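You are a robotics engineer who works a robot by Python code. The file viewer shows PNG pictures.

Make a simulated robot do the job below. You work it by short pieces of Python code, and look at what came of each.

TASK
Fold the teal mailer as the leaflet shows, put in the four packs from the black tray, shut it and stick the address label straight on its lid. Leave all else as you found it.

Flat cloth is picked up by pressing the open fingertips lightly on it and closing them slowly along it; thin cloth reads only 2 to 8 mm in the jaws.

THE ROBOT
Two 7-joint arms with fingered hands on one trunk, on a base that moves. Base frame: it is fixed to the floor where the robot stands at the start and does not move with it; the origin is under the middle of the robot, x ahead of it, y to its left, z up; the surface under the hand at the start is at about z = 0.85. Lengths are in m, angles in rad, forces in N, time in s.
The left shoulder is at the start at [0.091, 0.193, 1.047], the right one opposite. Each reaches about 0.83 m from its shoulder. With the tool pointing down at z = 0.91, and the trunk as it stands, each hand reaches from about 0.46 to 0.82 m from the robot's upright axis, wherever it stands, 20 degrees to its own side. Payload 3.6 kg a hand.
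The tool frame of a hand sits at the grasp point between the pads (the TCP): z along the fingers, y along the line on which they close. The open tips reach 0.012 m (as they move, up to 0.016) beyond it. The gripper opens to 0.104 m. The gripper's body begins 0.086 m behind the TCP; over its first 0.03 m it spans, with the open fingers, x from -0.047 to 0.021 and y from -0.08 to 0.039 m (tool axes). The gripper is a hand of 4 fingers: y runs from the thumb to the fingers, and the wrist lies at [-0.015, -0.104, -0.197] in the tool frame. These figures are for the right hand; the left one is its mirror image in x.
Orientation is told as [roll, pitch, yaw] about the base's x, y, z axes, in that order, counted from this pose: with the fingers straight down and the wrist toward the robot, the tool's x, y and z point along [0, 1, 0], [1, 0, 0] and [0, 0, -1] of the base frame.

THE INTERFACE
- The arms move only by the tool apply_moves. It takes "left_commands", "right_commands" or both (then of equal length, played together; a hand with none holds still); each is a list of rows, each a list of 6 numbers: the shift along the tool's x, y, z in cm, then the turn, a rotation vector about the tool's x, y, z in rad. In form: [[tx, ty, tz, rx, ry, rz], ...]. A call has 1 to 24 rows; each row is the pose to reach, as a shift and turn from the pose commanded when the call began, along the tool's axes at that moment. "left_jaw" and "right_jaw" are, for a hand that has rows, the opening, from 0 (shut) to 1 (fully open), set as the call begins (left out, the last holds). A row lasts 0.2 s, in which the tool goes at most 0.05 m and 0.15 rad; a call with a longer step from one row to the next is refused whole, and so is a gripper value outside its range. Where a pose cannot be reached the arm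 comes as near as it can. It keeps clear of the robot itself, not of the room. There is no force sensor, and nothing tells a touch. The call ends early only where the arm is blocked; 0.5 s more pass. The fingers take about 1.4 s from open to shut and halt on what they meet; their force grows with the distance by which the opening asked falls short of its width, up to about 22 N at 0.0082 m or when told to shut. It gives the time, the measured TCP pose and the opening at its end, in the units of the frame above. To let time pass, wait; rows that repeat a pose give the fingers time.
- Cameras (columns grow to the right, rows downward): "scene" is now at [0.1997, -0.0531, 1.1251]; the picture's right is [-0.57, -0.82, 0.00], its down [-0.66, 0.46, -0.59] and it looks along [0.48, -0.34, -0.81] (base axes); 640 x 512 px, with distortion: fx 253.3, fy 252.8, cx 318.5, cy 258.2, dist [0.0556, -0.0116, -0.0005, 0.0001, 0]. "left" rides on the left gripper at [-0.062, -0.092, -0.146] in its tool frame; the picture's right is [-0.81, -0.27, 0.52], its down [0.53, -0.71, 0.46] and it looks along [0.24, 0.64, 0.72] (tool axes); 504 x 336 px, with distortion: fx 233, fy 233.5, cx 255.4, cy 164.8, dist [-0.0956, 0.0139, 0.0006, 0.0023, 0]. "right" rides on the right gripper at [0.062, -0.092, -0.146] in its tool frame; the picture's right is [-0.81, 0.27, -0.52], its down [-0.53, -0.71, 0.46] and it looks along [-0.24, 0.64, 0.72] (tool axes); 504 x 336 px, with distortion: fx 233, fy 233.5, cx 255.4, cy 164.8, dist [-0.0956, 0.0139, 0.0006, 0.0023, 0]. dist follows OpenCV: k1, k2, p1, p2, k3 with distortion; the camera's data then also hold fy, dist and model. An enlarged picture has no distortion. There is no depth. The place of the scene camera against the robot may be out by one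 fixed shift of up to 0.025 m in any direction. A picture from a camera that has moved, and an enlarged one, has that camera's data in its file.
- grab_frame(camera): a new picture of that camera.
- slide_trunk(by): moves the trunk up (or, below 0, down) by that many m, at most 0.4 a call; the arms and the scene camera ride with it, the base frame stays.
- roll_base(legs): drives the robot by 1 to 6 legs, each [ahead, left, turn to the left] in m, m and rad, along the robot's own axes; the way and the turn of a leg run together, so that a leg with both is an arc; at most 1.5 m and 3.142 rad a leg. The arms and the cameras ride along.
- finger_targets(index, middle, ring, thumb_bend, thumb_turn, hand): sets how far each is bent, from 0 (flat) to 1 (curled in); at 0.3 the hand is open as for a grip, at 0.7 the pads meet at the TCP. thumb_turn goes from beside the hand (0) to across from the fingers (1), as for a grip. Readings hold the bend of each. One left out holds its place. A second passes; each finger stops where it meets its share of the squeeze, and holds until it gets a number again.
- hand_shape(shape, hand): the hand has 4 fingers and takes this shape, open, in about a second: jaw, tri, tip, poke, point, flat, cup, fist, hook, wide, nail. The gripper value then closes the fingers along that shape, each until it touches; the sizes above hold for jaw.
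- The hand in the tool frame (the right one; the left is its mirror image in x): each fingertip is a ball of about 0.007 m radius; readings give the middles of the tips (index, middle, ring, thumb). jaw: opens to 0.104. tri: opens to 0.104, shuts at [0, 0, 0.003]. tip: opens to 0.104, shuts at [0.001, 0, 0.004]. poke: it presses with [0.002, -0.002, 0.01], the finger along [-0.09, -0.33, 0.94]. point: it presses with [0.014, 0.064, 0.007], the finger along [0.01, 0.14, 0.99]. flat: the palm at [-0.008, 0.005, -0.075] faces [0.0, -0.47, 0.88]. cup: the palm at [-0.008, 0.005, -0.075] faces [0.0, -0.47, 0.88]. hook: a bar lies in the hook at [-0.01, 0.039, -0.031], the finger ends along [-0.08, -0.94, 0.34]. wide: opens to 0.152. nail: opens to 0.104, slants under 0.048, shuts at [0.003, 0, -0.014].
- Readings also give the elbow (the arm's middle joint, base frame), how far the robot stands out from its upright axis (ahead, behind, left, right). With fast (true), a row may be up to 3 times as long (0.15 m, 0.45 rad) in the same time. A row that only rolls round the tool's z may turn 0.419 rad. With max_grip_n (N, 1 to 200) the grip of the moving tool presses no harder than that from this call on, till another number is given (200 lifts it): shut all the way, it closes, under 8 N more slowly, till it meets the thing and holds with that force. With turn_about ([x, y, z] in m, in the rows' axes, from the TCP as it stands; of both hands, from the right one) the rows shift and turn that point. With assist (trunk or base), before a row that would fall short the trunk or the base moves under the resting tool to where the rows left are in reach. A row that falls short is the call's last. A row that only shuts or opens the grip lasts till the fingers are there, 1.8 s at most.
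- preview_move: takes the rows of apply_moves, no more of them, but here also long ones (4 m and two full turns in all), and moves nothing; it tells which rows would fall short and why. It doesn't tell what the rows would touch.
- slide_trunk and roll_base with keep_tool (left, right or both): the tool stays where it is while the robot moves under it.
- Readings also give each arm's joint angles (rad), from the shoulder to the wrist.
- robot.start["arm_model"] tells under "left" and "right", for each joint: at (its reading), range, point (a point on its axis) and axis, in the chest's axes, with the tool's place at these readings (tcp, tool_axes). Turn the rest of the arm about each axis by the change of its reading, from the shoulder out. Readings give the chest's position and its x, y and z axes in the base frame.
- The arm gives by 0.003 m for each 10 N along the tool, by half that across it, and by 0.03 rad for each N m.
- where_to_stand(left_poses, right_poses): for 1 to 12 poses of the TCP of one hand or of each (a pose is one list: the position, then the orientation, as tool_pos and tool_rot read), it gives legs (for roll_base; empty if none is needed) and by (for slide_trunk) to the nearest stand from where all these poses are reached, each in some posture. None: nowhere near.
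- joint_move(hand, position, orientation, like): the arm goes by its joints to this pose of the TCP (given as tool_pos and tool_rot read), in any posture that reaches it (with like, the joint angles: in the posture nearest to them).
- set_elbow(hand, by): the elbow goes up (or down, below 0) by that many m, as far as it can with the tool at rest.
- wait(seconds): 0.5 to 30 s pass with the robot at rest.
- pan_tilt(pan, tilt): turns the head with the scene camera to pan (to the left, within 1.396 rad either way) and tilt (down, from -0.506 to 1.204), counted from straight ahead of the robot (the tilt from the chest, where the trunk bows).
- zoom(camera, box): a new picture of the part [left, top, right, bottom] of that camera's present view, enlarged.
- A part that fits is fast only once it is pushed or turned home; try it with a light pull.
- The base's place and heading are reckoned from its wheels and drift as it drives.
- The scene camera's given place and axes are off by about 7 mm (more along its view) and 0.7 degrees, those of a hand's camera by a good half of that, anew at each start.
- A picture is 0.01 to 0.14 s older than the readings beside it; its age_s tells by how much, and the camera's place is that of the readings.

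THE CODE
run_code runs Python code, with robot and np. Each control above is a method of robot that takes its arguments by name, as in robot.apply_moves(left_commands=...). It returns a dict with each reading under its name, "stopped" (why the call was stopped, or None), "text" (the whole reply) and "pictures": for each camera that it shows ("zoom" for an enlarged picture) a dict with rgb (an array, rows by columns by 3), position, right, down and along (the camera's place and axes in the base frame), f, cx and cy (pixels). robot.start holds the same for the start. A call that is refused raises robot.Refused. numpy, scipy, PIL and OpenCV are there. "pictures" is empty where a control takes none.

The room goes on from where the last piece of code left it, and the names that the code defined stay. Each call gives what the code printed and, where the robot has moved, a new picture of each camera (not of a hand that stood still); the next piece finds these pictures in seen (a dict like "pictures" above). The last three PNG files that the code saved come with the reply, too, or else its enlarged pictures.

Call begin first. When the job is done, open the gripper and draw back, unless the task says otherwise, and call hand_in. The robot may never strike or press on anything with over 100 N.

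Request:
begin()

```text
The code runs in /workdir/runs/start0.
time_s: 0.0
left_tool_pos: [0.5547, 0.004, 1.0463]
left_tool_rot: [-0.001, -0.001, -0.001]
left_finger_gap: 0.1038
left_shape: jaw
left_bend: [0.3, 0.3, 0.3, 0.3, 0.97]
left_fingertips: [[-0.0057, 0.0584, 0.0023], [0.0118, 0.0595, 0.0042], [0.0278, 0.0598, 0.0003], [0.0007, -0.0588, 0.0019]]
left_joint angles: [2.211, 0.243, -0.935, 1.674, 0.949, -2.011, 1.089]
left_elbow: [0.3997, 0.2446, 1.072]
right_tool_pos: [0.3604, -0.4403, 1.1146]
right_tool_rot: [0.0, -0.001, 0.0]
right_finger_gap: 0.104
right_shape: jaw
right_bend: [0.3, 0.3, 0.3, 0.3, 0.97]
right_fingertips: [[0.0052, 0.0586, 0.0034], [-0.0111, 0.059, 0.0043], [-0.028, 0.0592, 0.0002], [-0.0002, -0.059, 0.0015]]
right_joint angles: [1.347, 2.239, -0.305, 1.85, 2.19, -1.244, 0.04]
right_elbow: [-0.0113, -0.4464, 1.2046]
trunk travel left (down, up): [-0.275, 0.261]
robot x, y, heading: [0.0002, -0.0056, 0.001]
stands out: [0.631, 0.288, 0.315, 0.524]
chest position: [0.0755, -0.0011, 1.0581]
chest axes: [[0.8142, 0.0, -0.5806], [0.0, 1.0, 0.0], [0.5806, 0.0, 0.8142]]
head pan, tilt: [-0.609, 0.942]
at 0 s; pictures: scene, right, left
```

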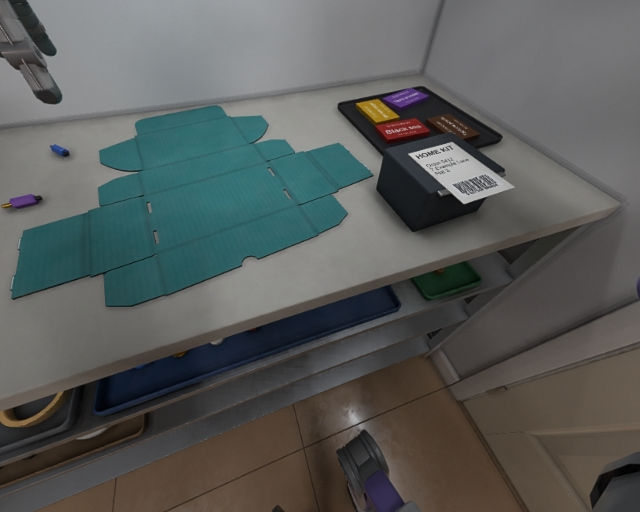

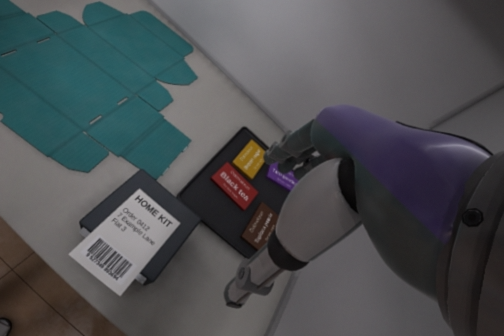

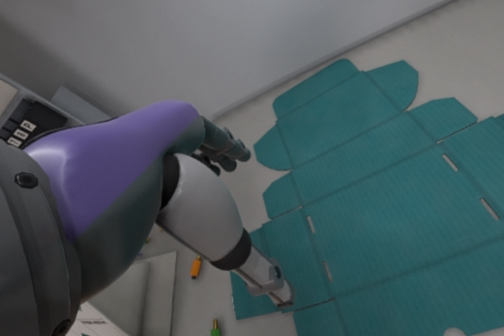

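```python
from PIL import Image
import cv2
def save(p,name):
    Image.fromarray(p['rgb']).save(name)
print(robot.start.keys())
print(robot.start['arm_model'])
print({k:v for k,v in robot.start['pictures']['scene'].items() if k!='rgb'})
r=robot.pan_tilt(pan=0.5,tilt=0.8)
print(r['text'])
```

```text
dict_keys(['stopped', 'text', 'time_s', 'left_tool_pos', 'left_tool_rot', 'left_finger_gap', 'left_shape', 'left_bend', 'left_fingertips', 'left_joint angles', 'left_elbow', 'right_tool_pos', 'right_tool_rot', 'right_finger_gap', 'right_shape', 'right_bend', 'right_fingertips', 'right_joint angles', 'right_elbow', 'trunk travel left (down, up)', 'robot x, y, heading', 'stands out', 'chest position', 'chest axes', 'head pan, tilt', 'pictures', 'arm_model'])
{'left': {'at': [2.21168, 0.24278, -0.93532, 1.67447, 0.94998, -2.0101, 1.08856], 'range': [[-1.15192, 2.96706], [-0.40143, 2.56563], [-2.56563, 2.56563], [0.03491, 2.51327], [-2.86234, 2.86234], [-2.00713, 2.00713], [-3.00197, 3.00197]], 'point': [[0.02, 0.1246, 0.0], [0.02, 0.1926, 0.0], [0.0928, 0.2151, 0.0543], [0.2569, 0.2448, 0.1983], [0.2532, 0.1755, 0.2656], [0.1985, 0.0185, 0.3691], [0.2509, 0.0185, 0.3525]], 'axis': [[0.0, -1.0, 0.0], [-0.5979, 0.0, 0.8016], [-0.7781, -0.2403, -0.5804], [0.5955, -0.5762, -0.5598], [0.2793, 0.8019, -0.5282], [-0.2663, -0.4638, -0.8449], [-0.9537, -0.0001, 0.3007]], 'slides': [False, False, False, False, False, False, False], 'tcp': [0.398, 0.0035, 0.2692], 'tool_axes': [[-0.0001, 1.0, -0.0001], [0.8141, 0.0002, 0.5807], [0.5807, 0.0, -0.8141]]}, 'right': {'at': [1.34792, 2.23873, -0.30508, 1.85005, 2.19039, -1.24459, 0.03997], 'range': [[-1.15192, 2.96706], [-0.40143, 2.56563], [-2.56563, 2.56563], [0.03491, 2.51327], [-2.86234, 2.86234], [-2.00713, 2.00713], [-3.00197, 3.00197]],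 'point': [[0.02, -0.1246, 0.0], [0.02, -0.1926, 0.0], [-0.0365, -0.2661, 0.0128], [-0.1556, -0.443, 0.0683], [-0.1146, -0.463, 0.1535], [0.001, -0.4557, 0.3114], [0.0534, -0.4557, 0.2949]], 'axis': [[0.0, -1.0, 0.0], [-0.221, 0.0, -0.9753], [-0.604, -0.7851, 0.1368], [-0.664, 0.5907, 0.4584], [0.5902, 0.0376, 0.8064], [0.0118, -0.9992, 0.038], [0.9537, -0.0002, -0.3007]], 'slides': [False, False, False, False, False, False, False], 'tcp': [0.2006, -0.4407, 0.2115], 'tool_axes': [[0.0002, 1.0, 0.0001], [0.8141, -0.0002, 0.5807], [0.5807, -0.0001, -0.8141]]}}
{'position': array([ 0.1997, -0.0531,  1.1251]), 'right': array([-0.5725, -0.8199,  0.    ]), 'down': array([-0.6631,  0.463 , -0.5881]), 'along': array([ 0.4822, -0.3367, -0.8088]), 'f': 253.3, 'cx': 318.5, 'cy': 258.2, 'fy': 252.8, 'dist': array([ 0.0556, -0.0116, -0.0005,  0.0001,  0.    ]), 'model': 'radial', 'age_s': 0.024}
time_s: 1.7
left_tool_pos: [0.5547, 0.004, 1.0463]
left_tool_rot: [-0.001, -0.001, -0.001]
left_finger_gap: 0.1038
left_shape: jaw
left_bend: [0.3, 0.3, 0.3, 0.3, 0.97]
left_fingertips: [[-0.0057, 0.0584, 0.0023], [0.0118, 0.0595, 0.0042], [0.0278, 0.0598, 0.0003], [0.0007, -0.0588, 0.0019]]
left_joint angles: [2.211, 0.243, -0.935, 1.674, 0.949, -2.011, 1.089]
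left_elbow: [0.3997, 0.2446, 1.072]
right_tool_pos: [0.3604, -0.4403, 1.1146]
right_tool_rot: [0.0, -0.001, 0.0]
right_finger_gap: 0.104
right_shape: jaw
right_bend: [0.3, 0.3, 0.3, 0.3, 0.97]
right_fingertips: [[0.0052, 0.0586, 0.0034], [-0.0111, 0.059, 0.0043], [-0.028, 0.0592, 0.0002], [-0.0002, -0.059, 0.0015]]
right_joint angles: [1.347, 2.239, -0.305, 1.85, 2.19, -1.244, 0.04]
right_elbow: [-0.0113, -0.4464, 1.2046]
trunk travel left (down, up): [-0.275, 0.261]
robot x, y, heading: [0.0002, -0.0056, 0.001]
stands out: [0.631, 0.288, 0.315, 0.524]
chest position: [0.0755, -0.0011, 1.0581]
chest axes: [[0.8142, 0.0, -0.5806], [0.0, 1.0, 0.0], [0.5806, 0.0, 0.8142]]
head pan, tilt: [0.497, 0.799]
at 2 s; pictures: scene
```

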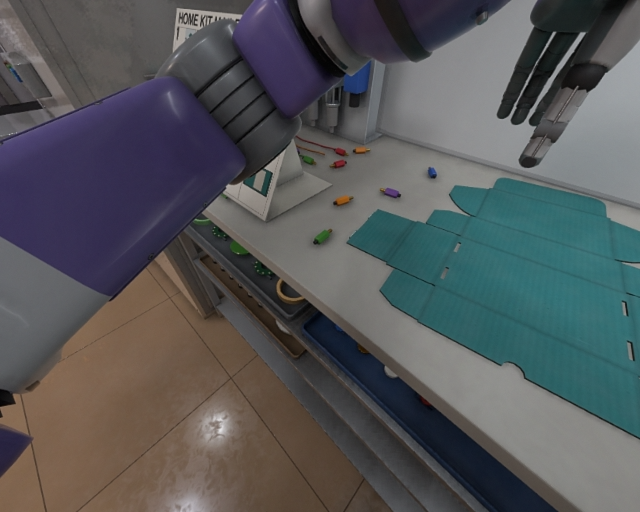

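```python
from scipy.spatial.transform import Rotation as Rot, Slerp
np.set_printoptions(precision=4,suppress=True,linewidth=150)
R0=np.array([[0,1,0],[1,0,0],[0,0,-1]],float).T
def rpy2R(r): return Rot.from_euler('xyz',r).as_matrix()@R0
def R2rpy(R): return Rot.from_matrix(R@R0.T).as_euler('xyz')
S={'last':r}
def upd(r):
    S['last']=r
    return r
def pose(h):
    r=S['last']; return np.array(r[h+'_tool_pos']),rpy2R(r[h+'_tool_rot'])
CMD={h:pose(h) for h in('left','right')}
def sync(h=None):
    for k in ([h] if h else ['left','right']): CMD[k]=pose(k)
def rel(h,p,R):
    p0,Rc=CMD[h]
    return list(Rc.T@(np.array(p)-p0)*100)+list(Rot.from_matrix(Rc.T@R).as_rotvec())
def interp(p0,Ra,p1,Rb,step=0.04,astep=0.12,n=None):
    p0=np.array(p0);p1=np.array(p1)
    rv=Rot.from_matrix(Ra.T@Rb).as_rotvec()
    if n is None: n=max(1,int(np.ceil(max(np.linalg.norm(p1-p0)/step,np.linalg.norm(rv)/astep))))
    return [(p0+(p1-p0)*t,Ra@Rot.from_rotvec(rv*t).as_matrix()) for t in np.arange(1,n+1)/n]
def brief(r,hs=('left','right')):
    for h in hs:
        print(h,'pos',np.array(r[h+'_tool_pos']),'rot',np.array(r[h+'_tool_rot']),'gap',r.get(h+'_finger_gap'),'elbow',r[h+'_elbow'],'q',r[h+'_joint angles'])
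    if r['stopped']: print('STOPPED',r['stopped'])
def prev(h,p,R):
    r=robot.preview_move(**{h+'_commands':[rel(h,p,R)]})
    return r
x=prev('left',[0.5,0.2,1.25],R0)
print(x)
print(robot.where_to_stand(left_poses=[[0.45,0.3,1.3,0,0,0]]))
```

```text
{'stopped': None, 'text': 'every row is in reach\nleft fingertips at the last pose, as now bent (base frame): [[0.558, 0.193, 1.247], [0.559, 0.21, 1.247], [0.56, 0.227, 1.251], [0.441, 0.199, 1.249]]', 'every row is in reach': '', 'left fingertips at the last pose, as now bent (base frame)': [[0.558, 0.193, 1.247], [0.559, 0.21, 1.247], [0.56, 0.227, 1.251], [0.441, 0.199, 1.249]], 'pictures': {}}
{'stopped': None, 'text': 'legs: []\nby: 0.1', 'legs': [], 'by': 0.1, 'pictures': {}}
at 2 s; pictures: scene
```

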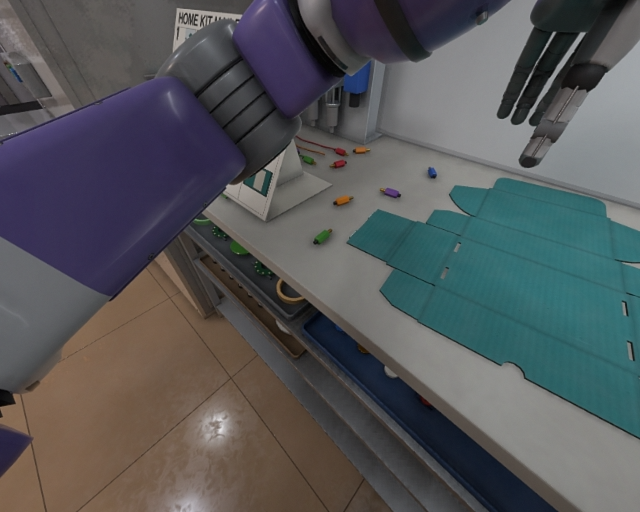

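```python
def run(paths,jaw=None,quiet=False,**kw):
    """paths: dict hand->list of (p,R)"""
    n=max(len(v) for v in paths.values())
    paths={h:list(v)+[v[-1]]*(n-len(v)) for h,v in paths.items()}
    i=0;r=None
    while i<n:
        j=min(n,i+24)
        a={h+'_commands':[rel(h,*q) for q in v[i:j]] for h,v in paths.items()}
        if jaw is not None and i==0:
            for h in paths:
                jv=jaw.get(h) if isinstance(jaw,dict) else jaw
                if jv is not None: a[h+'_jaw']=jv
        r=upd(robot.apply_moves(**a,**kw))
        if r['stopped']:
            print('STOPPED:',r['stopped'])
            for h in paths: sync(h)
            break
        for h,v in paths.items(): CMD[h]=(np.array(v[j-1][0]),v[j-1][1])
        i=j
    if not quiet:
        for h in paths:
            p,R=pose(h)
            print(h,'at',p,'rpy',np.array(r[h+'_tool_rot']),'err mm',np.round((p-paths[h][-1][0])*1000,1),'aerr',round(np.linalg.norm(Rot.from_matrix(R.T@paths[h][-1][1]).as_rotvec()),3),'gap',r.get(h+'_finger_gap'),'t',r['time_s'])
    return r
def go(h,p=None,R=None,step=0.04,astep=0.12,jaw=None,**kw):
    p0,Ra=CMD[h]
    if p is None:p=p0
    if R is None:R=Ra
    return run({h:interp(p0,Ra,p,R,step,astep)},jaw=jaw,**kw)
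r=go('left',[0.5,0.1,1.27],R0)
print(r['text'])
```

```text
left at [0.5007 0.0992 1.2712] rpy [-0.001 -0.001 -0.001] err mm [ 0.7 -0.8  1.2] aerr 0.002 gap 0.1038 t 3.7
time_s: 3.7
left_tool_pos: [0.5007, 0.0992, 1.2712]
left_tool_rot: [-0.001, -0.001, -0.001]
left_finger_gap: 0.1038
left_shape: jaw
left_bend: [0.3, 0.3, 0.3, 0.3, 0.97]
left_fingertips: [[-0.0057, 0.0584, 0.0023], [0.0118, 0.0595, 0.0042], [0.0278, 0.0598, 0.0003], [0.0007, -0.0588, 0.0019]]
left_joint angles: [2.902, 0.387, -1.143, 1.215, 1.468, -2.016, 0.819]
left_elbow: [0.3089, 0.2827, 1.2503]
right_tool_pos: [0.3607, -0.4403, 1.1144]
right_tool_rot: [0.0, -0.001, 0.0]
right_finger_gap: 0.104
right_shape: jaw
right_bend: [0.3, 0.3, 0.3, 0.3, 0.97]
right_fingertips: [[0.0052, 0.0586, 0.0034], [-0.0111, 0.059, 0.0043], [-0.028, 0.0592, 0.0002], [-0.0002, -0.059, 0.0015]]
right_joint angles: [1.347, 2.239, -0.305, 1.85, 2.19, -1.244, 0.04]
right_elbow: [-0.0113, -0.4464, 1.2046]
left joints allow a turn about the tool's z of: [1.396, 0.0]
trunk travel left (down, up): [-0.275, 0.261]
robot x, y, heading: [0.0002, -0.0056, 0.001]
stands out: [0.577, 0.288, 0.363, 0.524]
chest position: [0.0758, -0.0011, 1.058]
chest axes: [[0.814, 0.0, -0.5808], [0.0, 1.0, 0.0], [0.5808, 0.0, 0.814]]
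head pan, tilt: [0.499, 0.799]
at 4 s; pictures: scene, left
```

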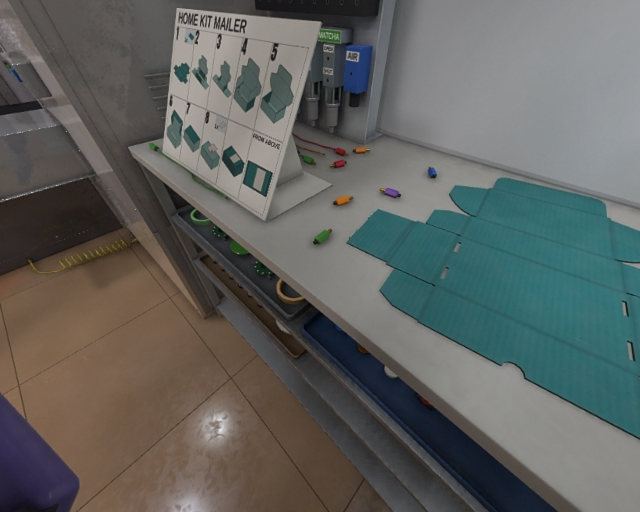

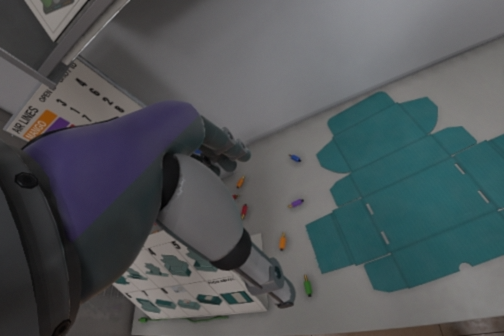

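```python
r=upd(robot.pan_tilt(pan=0.9,tilt=0.35))
p=robot.grab_frame(camera='scene')
save(p['pictures']['scene'],'a.png')
```

```text
at 5 s; pictures: scene, a.png
```

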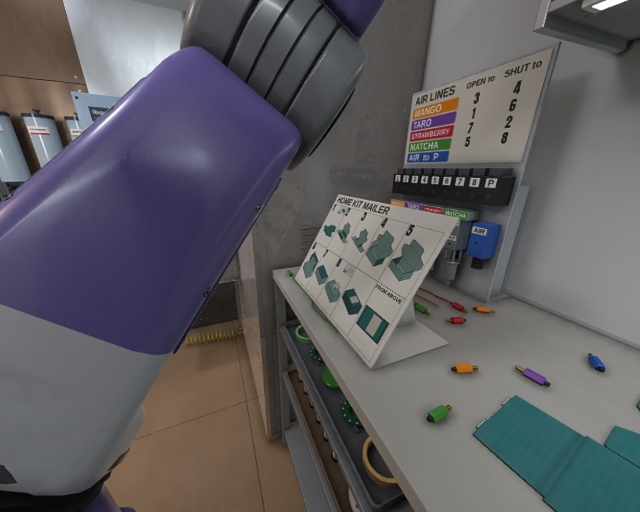

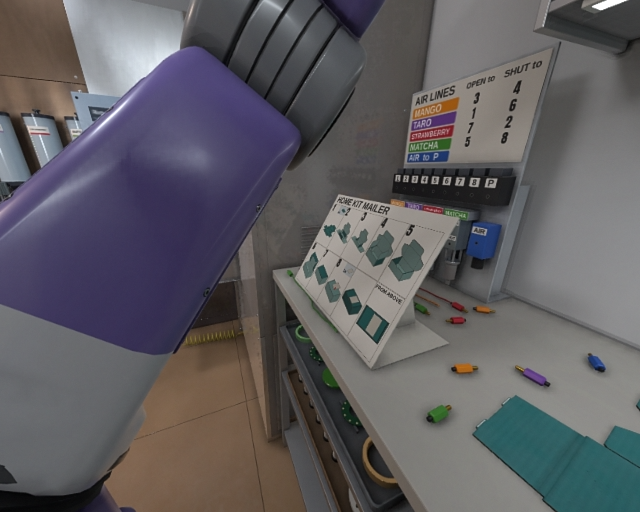

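```python
z=robot.zoom(camera='scene',box=[285,185,470,375])['pictures']['zoom']
print(z['rgb'].shape,{k:v for k,v in z.items() if k!='rgb'})
save(z,'a.png')
```

```text
(512, 640, 3) {'position': array([0.2009, 0.0973, 1.191 ]), 'right': array([ 0.7833, -0.6217,  0.    ]), 'down': array([-0.2144, -0.2702, -0.9386]), 'along': array([ 0.5835,  0.7352, -0.345 ]), 'f': 687.4, 'cx': 163.4, 'cy': 197.9, 'age_s': 0.03}
at 5 s; pictures: a.png
```

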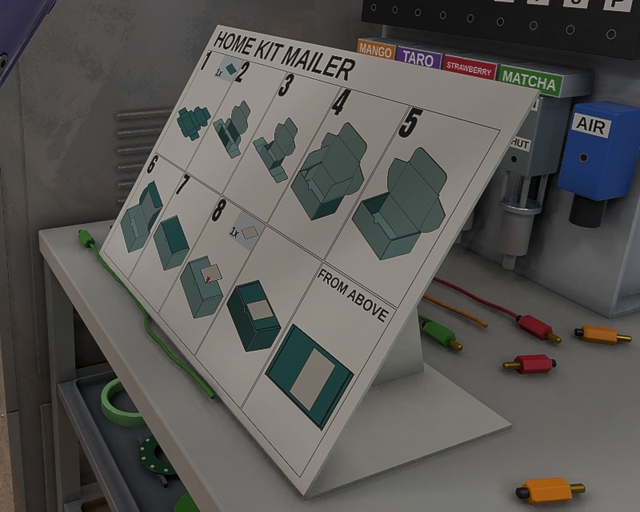

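```python
def ray(c,u,v):
    if 'dist' in c and c.get('dist') is not None:
        K=np.array([[c['f'],0,c['cx']],[0,c.get('fy',c['f']),c['cy']],[0,0,1]])
        x,y=cv2.undistortPointsIter(np.array([[[u,v]]],float),K,np.array(c['dist'],float),None,None,(3,50,1e-9))[0,0]
    else:
        x=(u-c['cx'])/c['f'];y=(v-c['cy'])/c['f']
    d=np.array(c['along'])+x*np.array(c['right'])+y*np.array(c['down'])
    return np.array(c['position']),d/np.linalg.norm(d)
def onz(c,u,v,z=0.85):
    o,d=ray(c,u,v);return o+d*(z-o[2])/d[2]
def proj(c,P):
    P=np.atleast_2d(P)-np.array(c['position'])
    X=P@np.array(c['right']);Y=P@np.array(c['down']);Z=P@np.array(c['along'])
    Z=np.where(Z>1e-3,Z,np.nan)
    x=X/Z;y=Y/Z
    if c.get('dist') is not None:
        k1,k2,p1,p2,k3=c['dist'];r2=x*x+y*y
        bad=r2>3.5
        f=1+k1*r2+k2*r2**2+k3*r2**3
        x,y=x*f+2*p1*x*y+p2*(r2+2*x*x),y*f+p1*(r2+2*y*y)+2*p2*x*y
        x=np.where(bad,np.nan,x)
    return np.stack([c['f']*x+c['cx'],c.get('fy',c['f'])*y+c['cy']],-1)
def tri(obs):
    A=np.zeros((3,3));b=np.zeros(3)
    rs=[ray(*o) for o in obs]
    for o,d in rs:
        M=np.eye(3)-np.outer(d,d);A+=M;b+=M@o
    P=np.linalg.solve(A,b)
    return P,[round(float(np.linalg.norm(np.cross(P-o,d))),4) for o,d in rs]
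def warp(c,O,U,V,W,H):
    uu,vv=np.meshgrid(np.arange(W),np.arange(H))
    P=O+uu.reshape(-1,1)*U+vv.reshape(-1,1)*V
    q=np.nan_to_num(proj(c,P),nan=-100).reshape(H,W,2).astype(np.float32)
    im=cv2.remap(c['rgb'],q[...,0],q[...,1],cv2.INTER_CUBIC)
    m=(q[...,0]>1)&(q[...,0]<c['rgb'].shape[1]-2)&(q[...,1]>1)&(q[...,1]<c['rgb'].shape[0]-2)
    return im,m
z0=z
BL=onz(z,101,250);BR=onz(z,304,496)
print(BL,BR)
from scipy.optimize import least_squares
e=(BR-BL)/np.linalg.norm(BR-BL); nb=np.cross([0,0,1],e)
def f(x):
    up=nb*x[0]+np.array([0,0,x[1]])
    return np.r_[(proj(z,BL+up)[0]-[218,25]),(proj(z,BR+up)[0]-[539,90])]
s=least_squares(f,[0.1,0.2]);up=nb*s.x[0]+np.array([0,0,s.x[1]]);print(up,s.fun)
W=1600;sc=np.linalg.norm(BR-BL)/W;H=int(np.linalg.norm(up)/sc)
out=np.zeros((H,W,3),np.uint8)
for box in ([350,270,456,355],[350,200,456,285],[290,260,396,345],[290,190,396,275]):
    zz=robot.zoom(camera='scene',box=box)['pictures']['zoom']
    im,m=warp(zz,BL+up,e*sc,-up/H,W,H);out[m]=im[m]
Image.fromarray(out).save('a.png')
```

```text
[0.6075 0.7292 0.85  ] [0.496  0.3199 0.85  ]
[ 0.1434 -0.0391  0.2575] [-0.1667 -1.8613  0.1681  1.0578]
at 5 s; pictures: a.png
```

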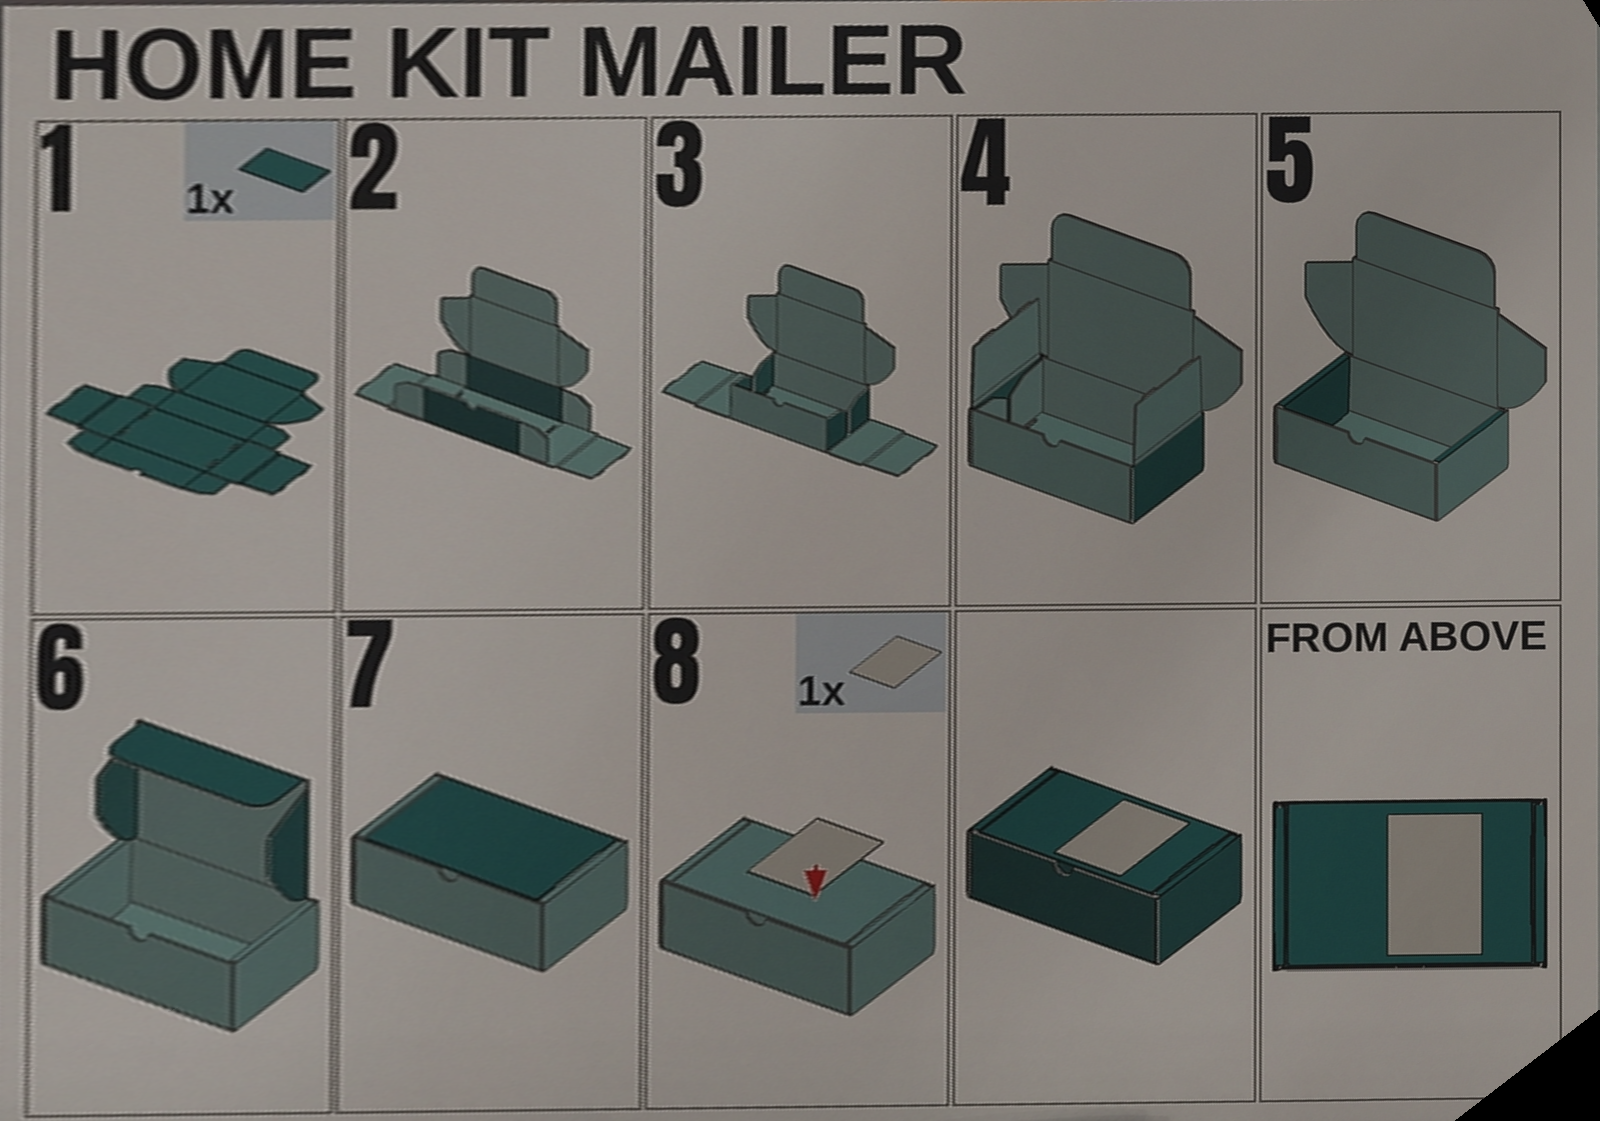

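```python
Image.fromarray(out).save('leaflet.png')
r=upd(robot.pan_tilt(pan=-0.25,tilt=0.7))
sc0=robot.grab_frame(camera='scene')['pictures']['scene']
def ortho(cs,x0,x1,y0,y1,z=0.85,res=0.001,grid=0.05,name=None):
    W=int((y1-y0)/res);H=int((x1-x0)/res)
    out=np.zeros((H,W,3),np.uint8)
    for c in (cs if isinstance(cs,list) else [cs]):
        im,m=warp(c,np.array([x1,y1,z]),np.array([0,-res,0]),np.array([-res,0,0]),W,H);out[m]=im[m]
    if grid:
        for x in np.arange(np.ceil(x0/grid)*grid,x1,grid):
            v=int(round((x1-x)/res));cv2.line(out,(0,v),(12,v),(255,255,0),1);cv2.putText(out,'%.2f'%x,(14,v+4),0,0.4,(255,255,0),1)
            for y in np.arange(np.ceil(y0/grid)*grid,y1,grid):
                u=int(round((y1-y)/res));cv2.drawMarker(out,(u,v),(255,0,0),0,5,1)
        for y in np.arange(np.ceil(y0/grid)*grid,y1,grid):
            u=int(round((y1-y)/res));cv2.line(out,(u,0),(u,12),(255,255,0),1);cv2.putText(out,'%.2f'%y,(u-16,24),0,0.4,(255,255,0),1)
    if name: Image.fromarray(out).save(name)
    return out
zs=[robot.zoom(camera='scene',box=b)['pictures']['zoom'] for b in ([60,120,360,360],[300,120,600,360],[180,140,440,348])]
o=ortho([sc0]+zs,0.2,0.9,-0.75,0.35,res=0.0008,name='a.png')
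```

```text
at 7 s; pictures: scene, leaflet.png, a.png
```

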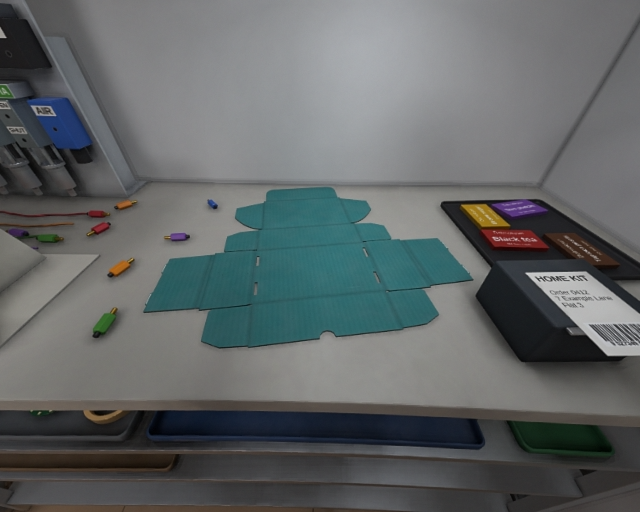

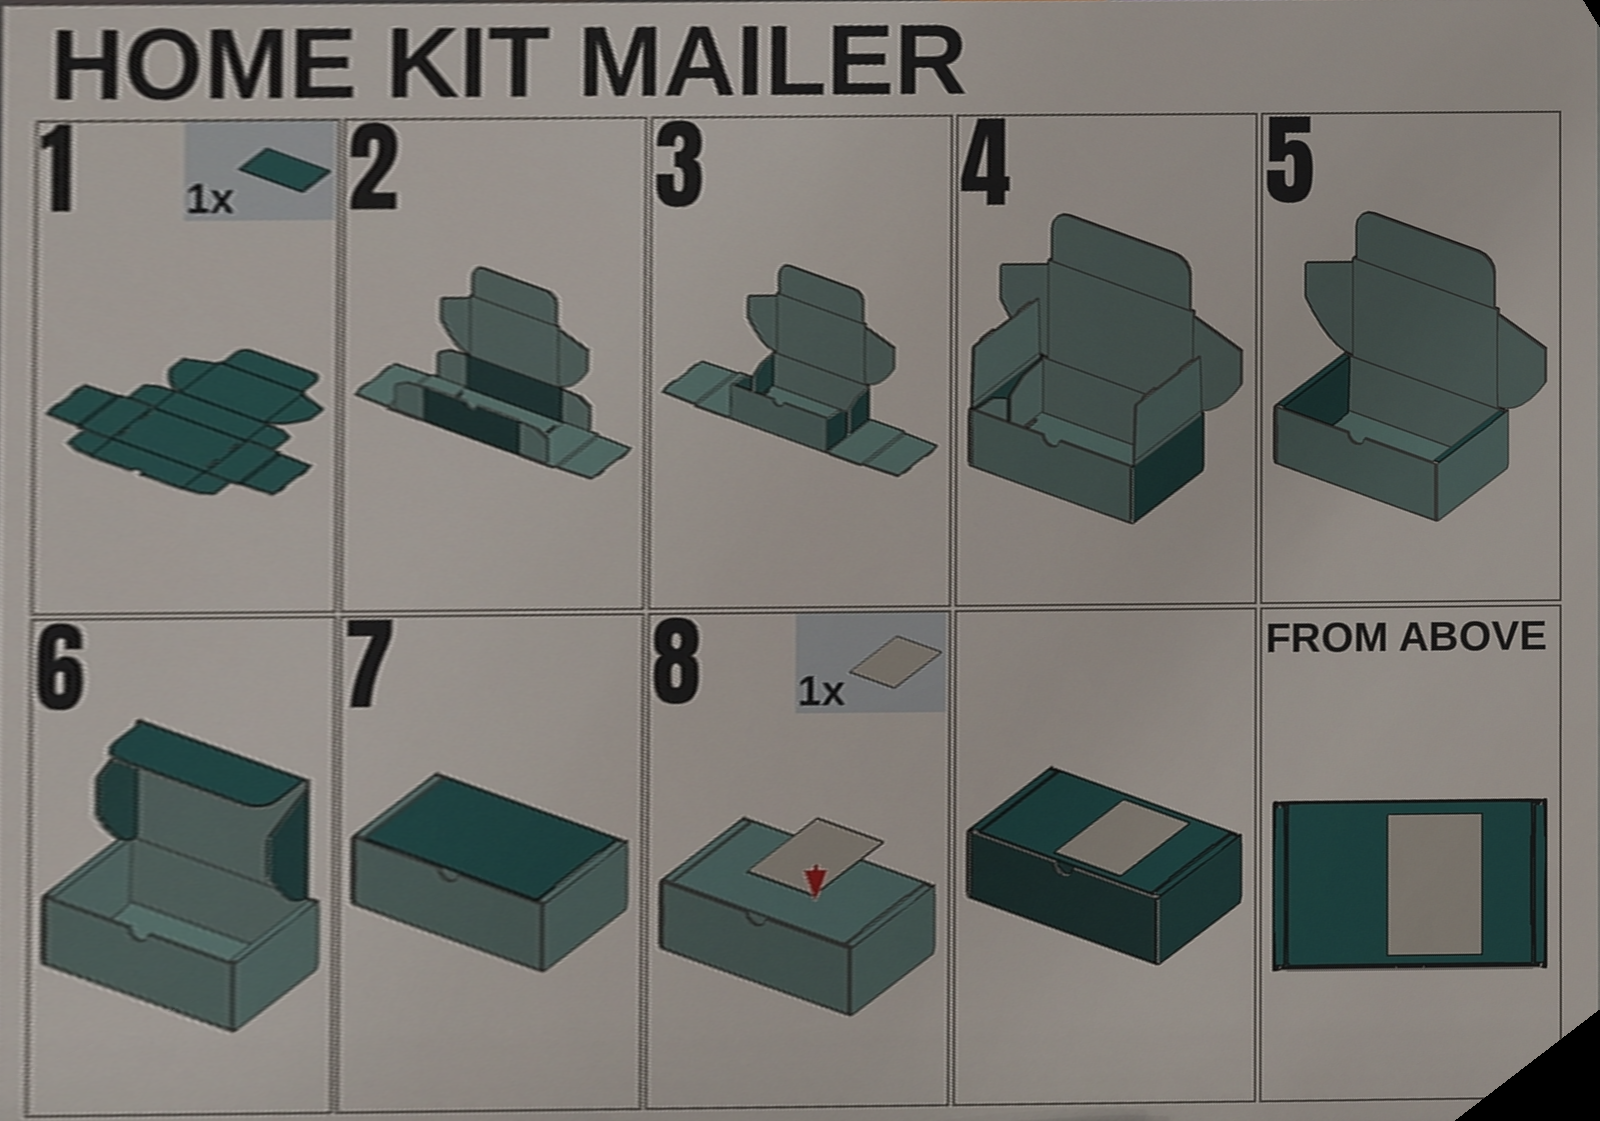

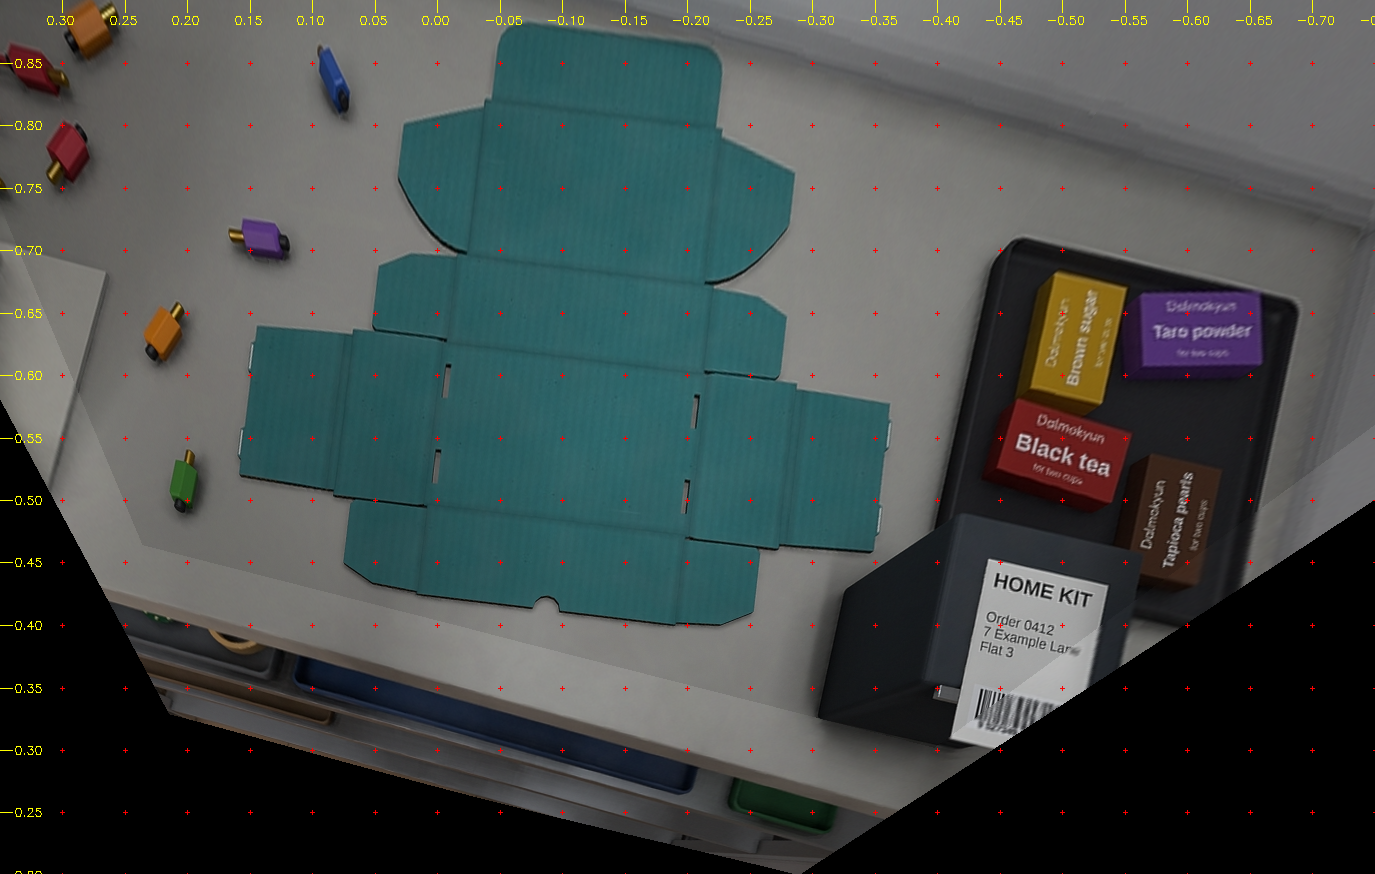

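```python
def zoom(cam,box,name=None):
    z=robot.zoom(camera=cam,box=[int(b) for b in box])['pictures']['zoom']
    if name: save(z,name)
    return z
def tile(ims,cols,name):
    ims=[i['rgb'] if isinstance(i,dict) else i for i in ims]
    h=max(i.shape[0] for i in ims);w=max(i.shape[1] for i in ims)
    rows=(len(ims)+cols-1)//cols
    o=np.zeros((rows*h,cols*w,3),np.uint8)
    for k,i in enumerate(ims):
        o[(k//cols)*h:(k//cols)*h+i.shape[0],(k%cols)*w:(k%cols)*w+i.shape[1]]=i
    Image.fromarray(o).save(name)
zs=[zoom('scene',b) for b in ([135,245,242,330],[370,225,477,310],[190,275,297,360],[345,270,452,355],[215,180,322,265],[300,180,407,265])]
tile(zs,2,'a.png')
```

```text
at 7 s; pictures: a.png
```

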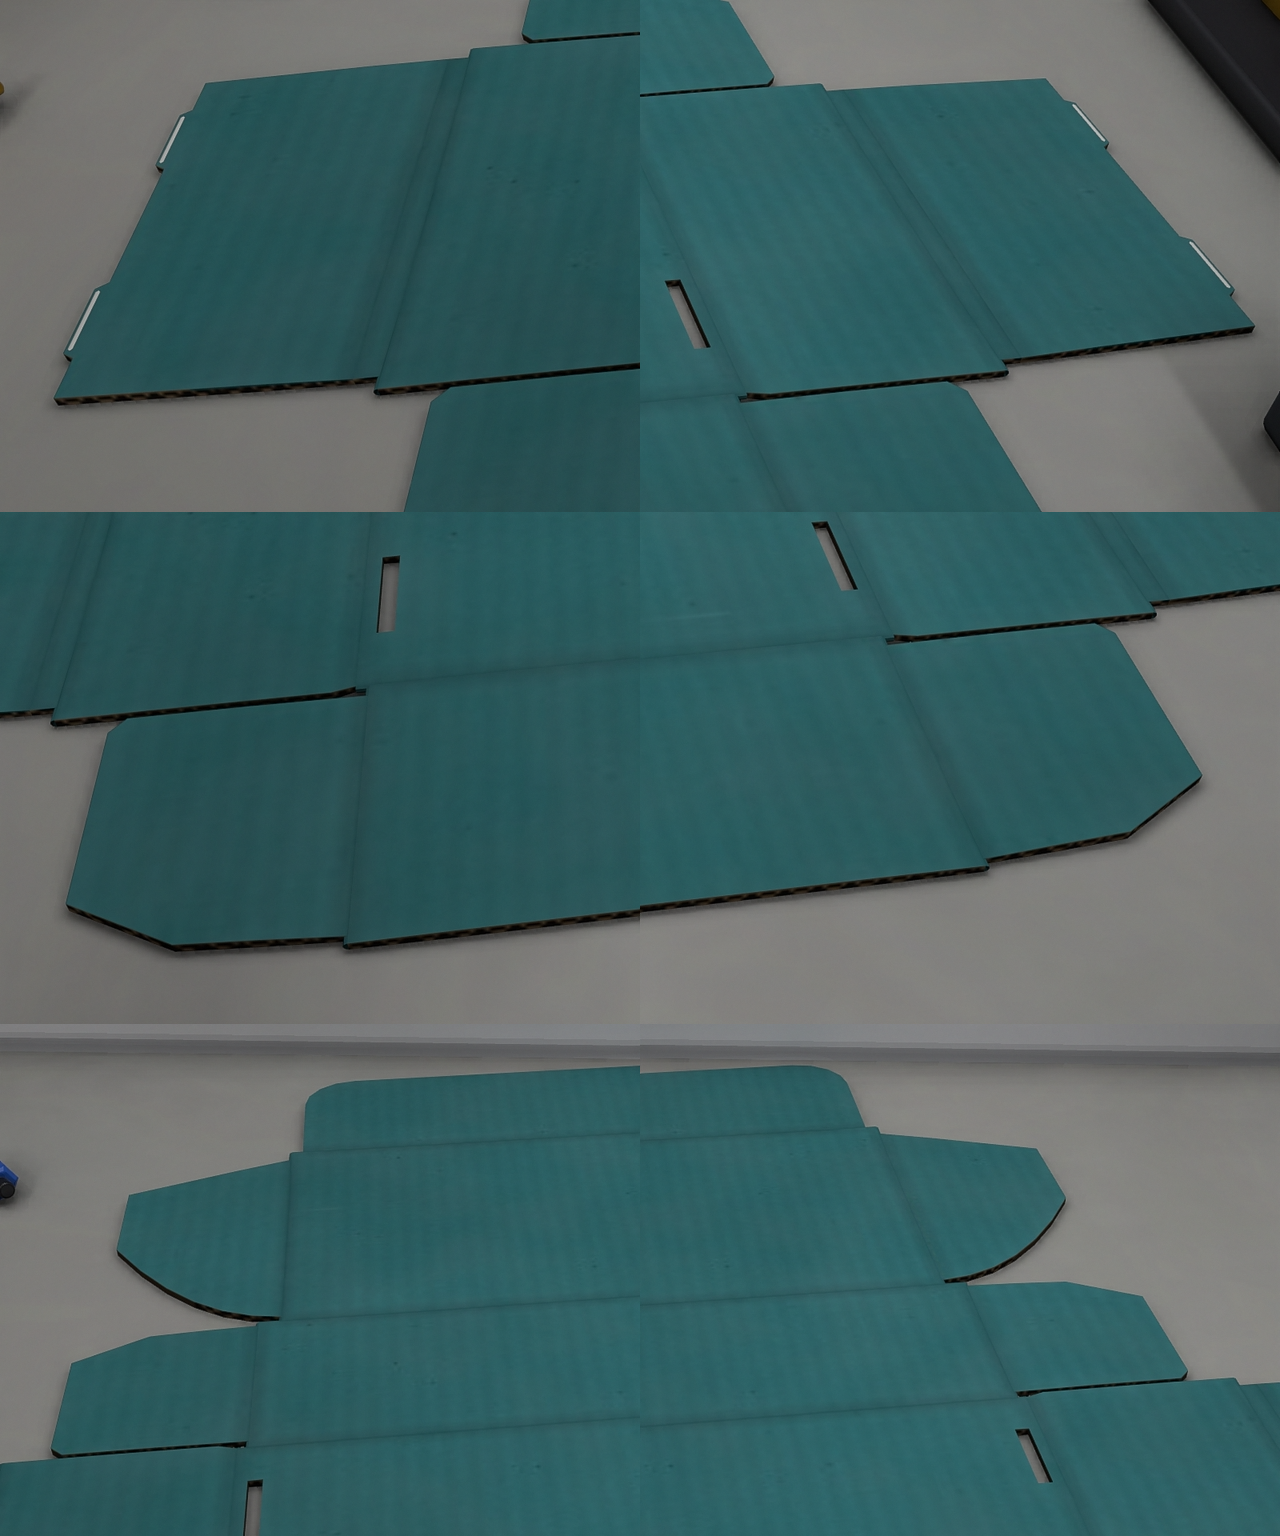

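```python
ps=[]
for pan,tilt in((-0.25,-0.1),(-1.1,0.5),(-0.25,1.2),(-0.75,0.8)):
    upd(robot.pan_tilt(pan=pan,tilt=tilt))
    ps.append(robot.grab_frame(camera='scene')['pictures']['scene'])
tile(ps,2,'a.png')
z1=zoom('scene',[290,120,520,304],'b.png')
```

```text
at 13 s; pictures: scene, a.png, b.png
```

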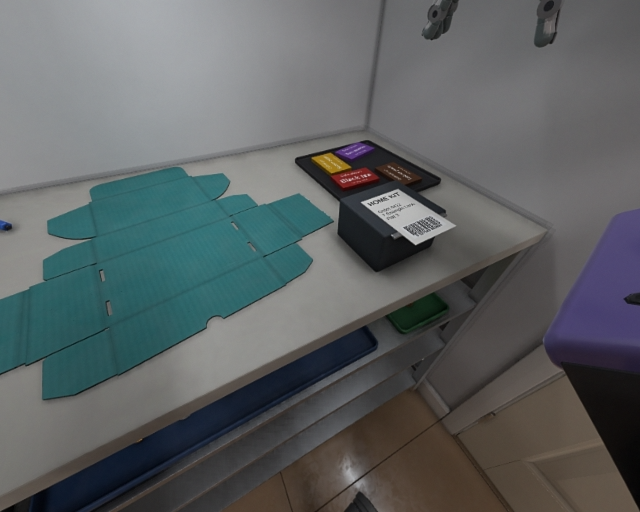

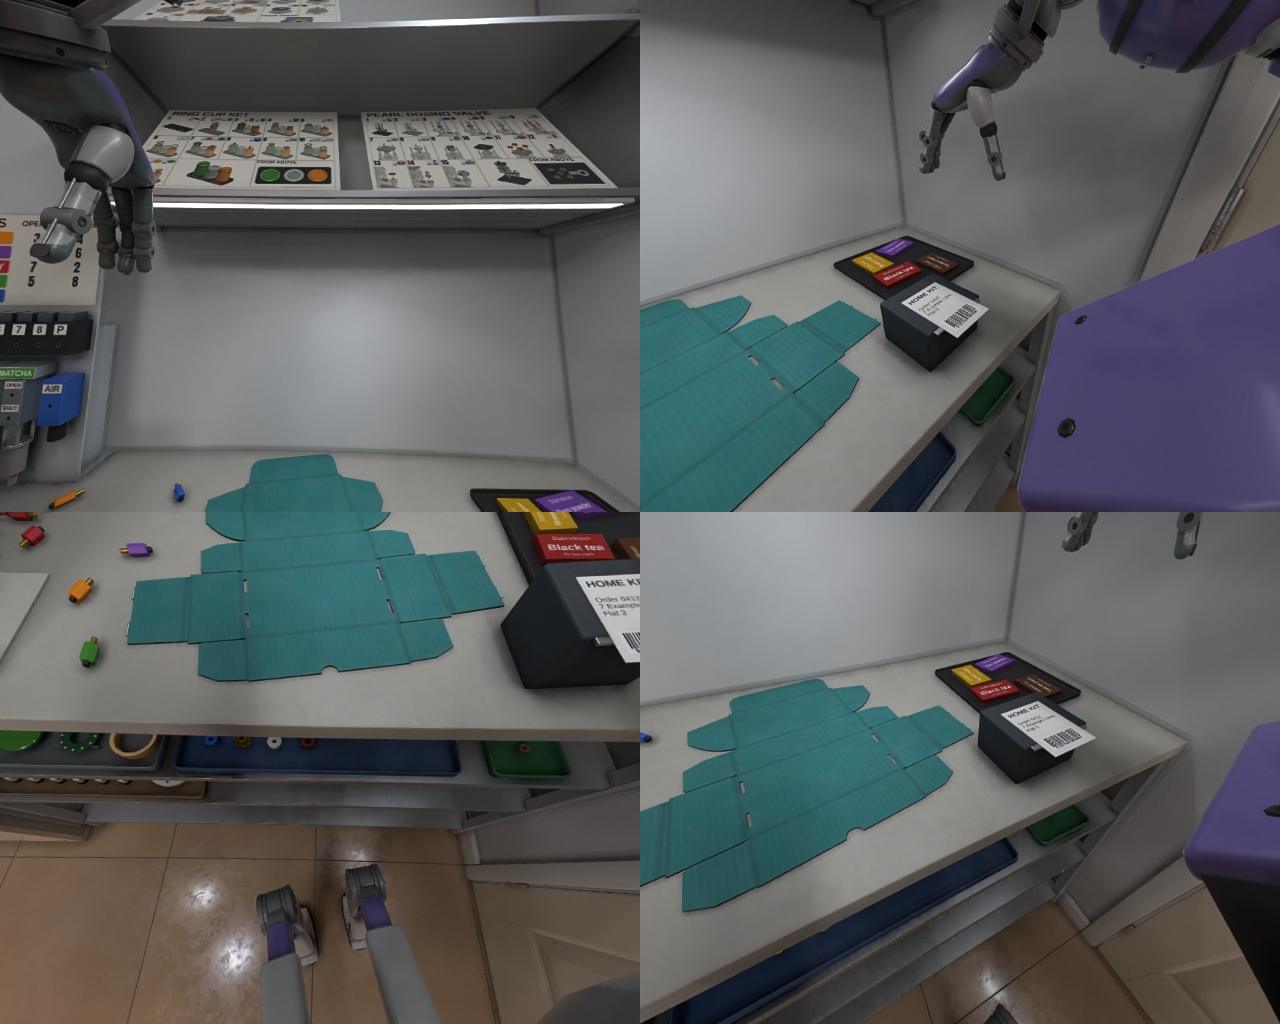

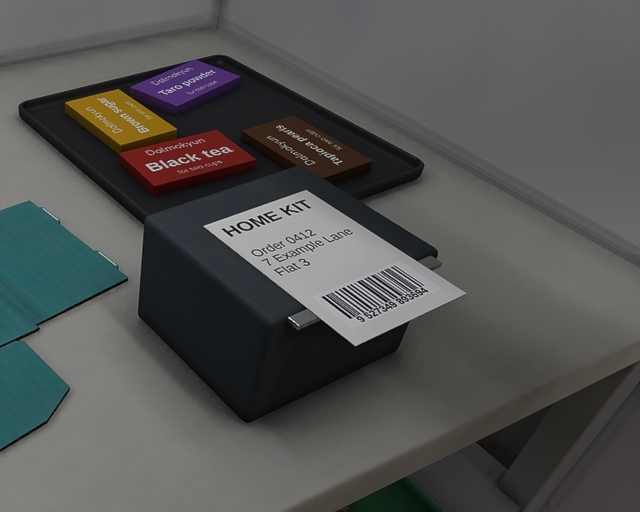

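```python
upd(robot.pan_tilt(pan=-0.2,tilt=0.85))
go('left',[0.5,0.1,1.08],R0)
r=upd(robot.slide_trunk(by=0.12,keep_tool='both'));print(r['text']);sync()
```

```text
left at [0.5005 0.1008 1.0804] rpy [-0.001 -0.003 -0.001] err mm [0.5 0.8 0.4] aerr 0.003 gap 0.1038 t 15.7
time_s: 18.1
left_tool_pos: [0.5021, 0.1011, 1.0813]
left_tool_rot: [-0.001, -0.001, -0.001]
left_finger_gap: 0.1038
left_shape: jaw
left_bend: [0.3, 0.3, 0.3, 0.3, 0.97]
left_fingertips: [[-0.0057, 0.0584, 0.0023], [0.0118, 0.0595, 0.0042], [0.0278, 0.0598, 0.0003], [0.0007, -0.0588, 0.0019]]
left_joint angles: [2.25, 0.75, -1.367, 2.079, 1.215, -1.625, 1.285]
left_elbow: [0.3161, 0.382, 1.2061]
right_tool_pos: [0.3614, -0.4403, 1.1133]
right_tool_rot: [0.0, -0.001, 0.0]
right_finger_gap: 0.1037
right_shape: jaw
right_bend: [0.3, 0.3, 0.3, 0.3, 0.97]
right_fingertips: [[0.0052, 0.0586, 0.0034], [-0.0111, 0.059, 0.0043], [-0.028, 0.0592, 0.0002], [-0.0002, -0.059, 0.0015]]
right_joint angles: [1.335, 2.169, -0.644, 2.077, 1.969, -0.972, 0.127]
right_elbow: [-0.0305, -0.4583, 1.2849]
trunk travel left (down, up): [-0.395, 0.141]
robot x, y, heading: [0.0002, -0.0056, 0.001]
stands out: [0.578, 0.26, 0.451, 0.537]
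chest position: [0.0547, 0.0004, 1.1697]
chest axes: [[0.8763, 0.0, -0.4817], [0.0, 1.0, 0.0], [0.4817, 0.0, 0.8763]]
head pan, tilt: [-0.199, 0.85]
at 18 s; pictures: scene, left
```

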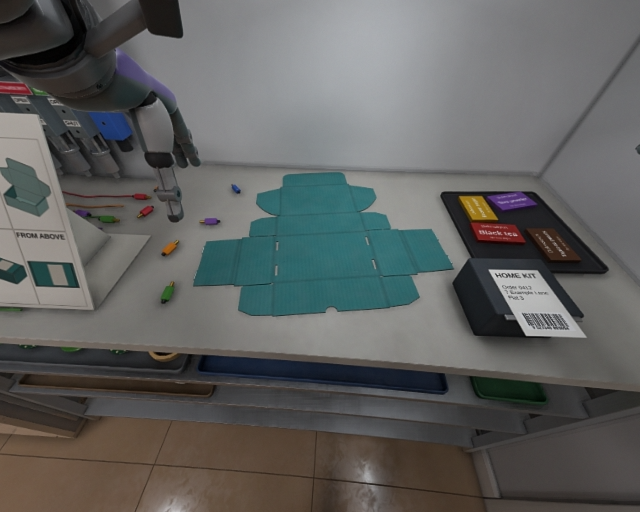

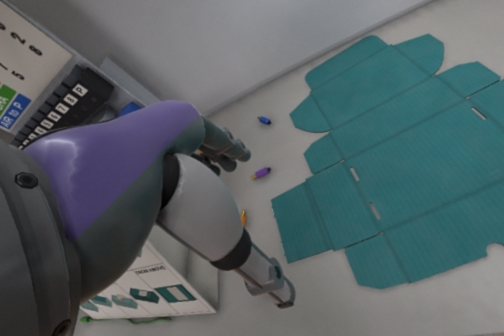

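```python
def grab(cam): 
    return robot.grab_frame(camera=cam)['pictures'][cam]
def Rr(r,p,y): return rpy2R([r,p,y])
views=[]
def addviews(cam,tag):
    c=grab(cam);c['cam']=cam;c['tag']=tag;views.append(c);return c
addviews('scene','s0'); addviews('left','l0')
for c in (sc0,ps[2],ps[3]):
    c['cam']='scene';views.append(c)
for h,p,rp in (('left',[0.55,0.05,1.0],(0,0,0)),('left',[0.55,-0.02,1.0],(0,0,-0.6)),('left',[0.62,0.08,1.05],(0,0.3,-0.3)),('left',[0.45,0.05,0.97],(0,-0.3,-0.2))):
    t=prev(h,p,Rr(*rp))['text'];print(t[:60])
    if t.startswith('every'):
        go(h,p,Rr(*rp));robot.wait(seconds=0.5);addviews(h,'l')
go('left',[0.45,0.15,1.05],Rr(0,0,-0.3))
for h,p,rp in (('right',[0.5,-0.3,1.08],(0,0,0)),('right',[0.52,-0.25,1.0],(0,0,0)),('right',[0.52,-0.18,1.0],(0,0,0.5)),('right',[0.6,-0.28,1.05],(0,0.3,0.2)),('right',[0.44,-0.22,1.0],(0,-0.3,0.1))):
    t=prev(h,p,Rr(*rp))['text'];print(t[:60])
    if t.startswith('every'):
        go(h,p,Rr(*rp));robot.wait(seconds=0.5);addviews(h,'r')
tile([v for v in views if v['cam']!='scene'],3,'a.png')
```

```text
every row is in reach
left fingertips at the last pose, as n
left at [0.5493 0.0505 1.0001] rpy [ 0.001  0.001 -0.001] err mm [-0.7  0.5  0.1] aerr 0.002 gap 0.1038 t 19.2
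every row is in reach
left fingertips at the last pose, as n
left at [ 0.5504 -0.0196  0.9992] rpy [ 0.001  0.007 -0.599] err mm [ 0.4  0.4 -0.8] aerr 0.007 gap 0.1038 t 21.1
every row is in reach
left fingertips at the last pose, as n
left at [0.6188 0.0802 1.0503] rpy [-0.001  0.304 -0.299] err mm [-1.2  0.2  0.3] aerr 0.004 gap 0.1038 t 22.7
every row is in reach
left fingertips at the last pose, as n
left at [0.4479 0.0497 0.972 ] rpy [ 0.001 -0.306 -0.197] err mm [-2.1 -0.3  2. ] aerr 0.007 gap 0.1038 t 24.9
left at [0.4499 0.15   1.0514] rpy [-0.003  0.002 -0.297] err mm [-0.1  0.   1.4] aerr 0.005 gap 0.1038 t 26.6
every row is in reach
right fingertips at the last pose, as 
right at [ 0.4998 -0.2992  1.0795] rpy [ 0.    -0.001  0.   ] err mm [-0.2  0.8 -0.5] aerr 0.001 gap 0.1037 t 28.4
every row is in reach
right fingertips at the last pose, as 
right at [ 0.5196 -0.2504  1.0002] rpy [ 0.    -0.001  0.   ] err mm [-0.4 -0.4  0.2] aerr 0.001 gap 0.1037 t 30.1
every row is in reach
right fingertips at the last pose, as 
right at [ 0.5198 -0.1791  1.0009] rpy [-0.007  0.     0.5  ] err mm [-0.2  0.9  0.9] aerr 0.007 gap 0.1037 t 32.0
every row is in reach
right fingertips at the last pose, as 
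right at [ 0.602  -0.2813  1.0517] rpy [0.005 0.302 0.205] err mm [ 2.  -1.3  1.7] aerr 0.006 gap 0.1037 t 33.9
right hand would fall short: row 1 (row 1: joint 4 at its en
at 34 s; pictures: scene, right, left, a.png
```

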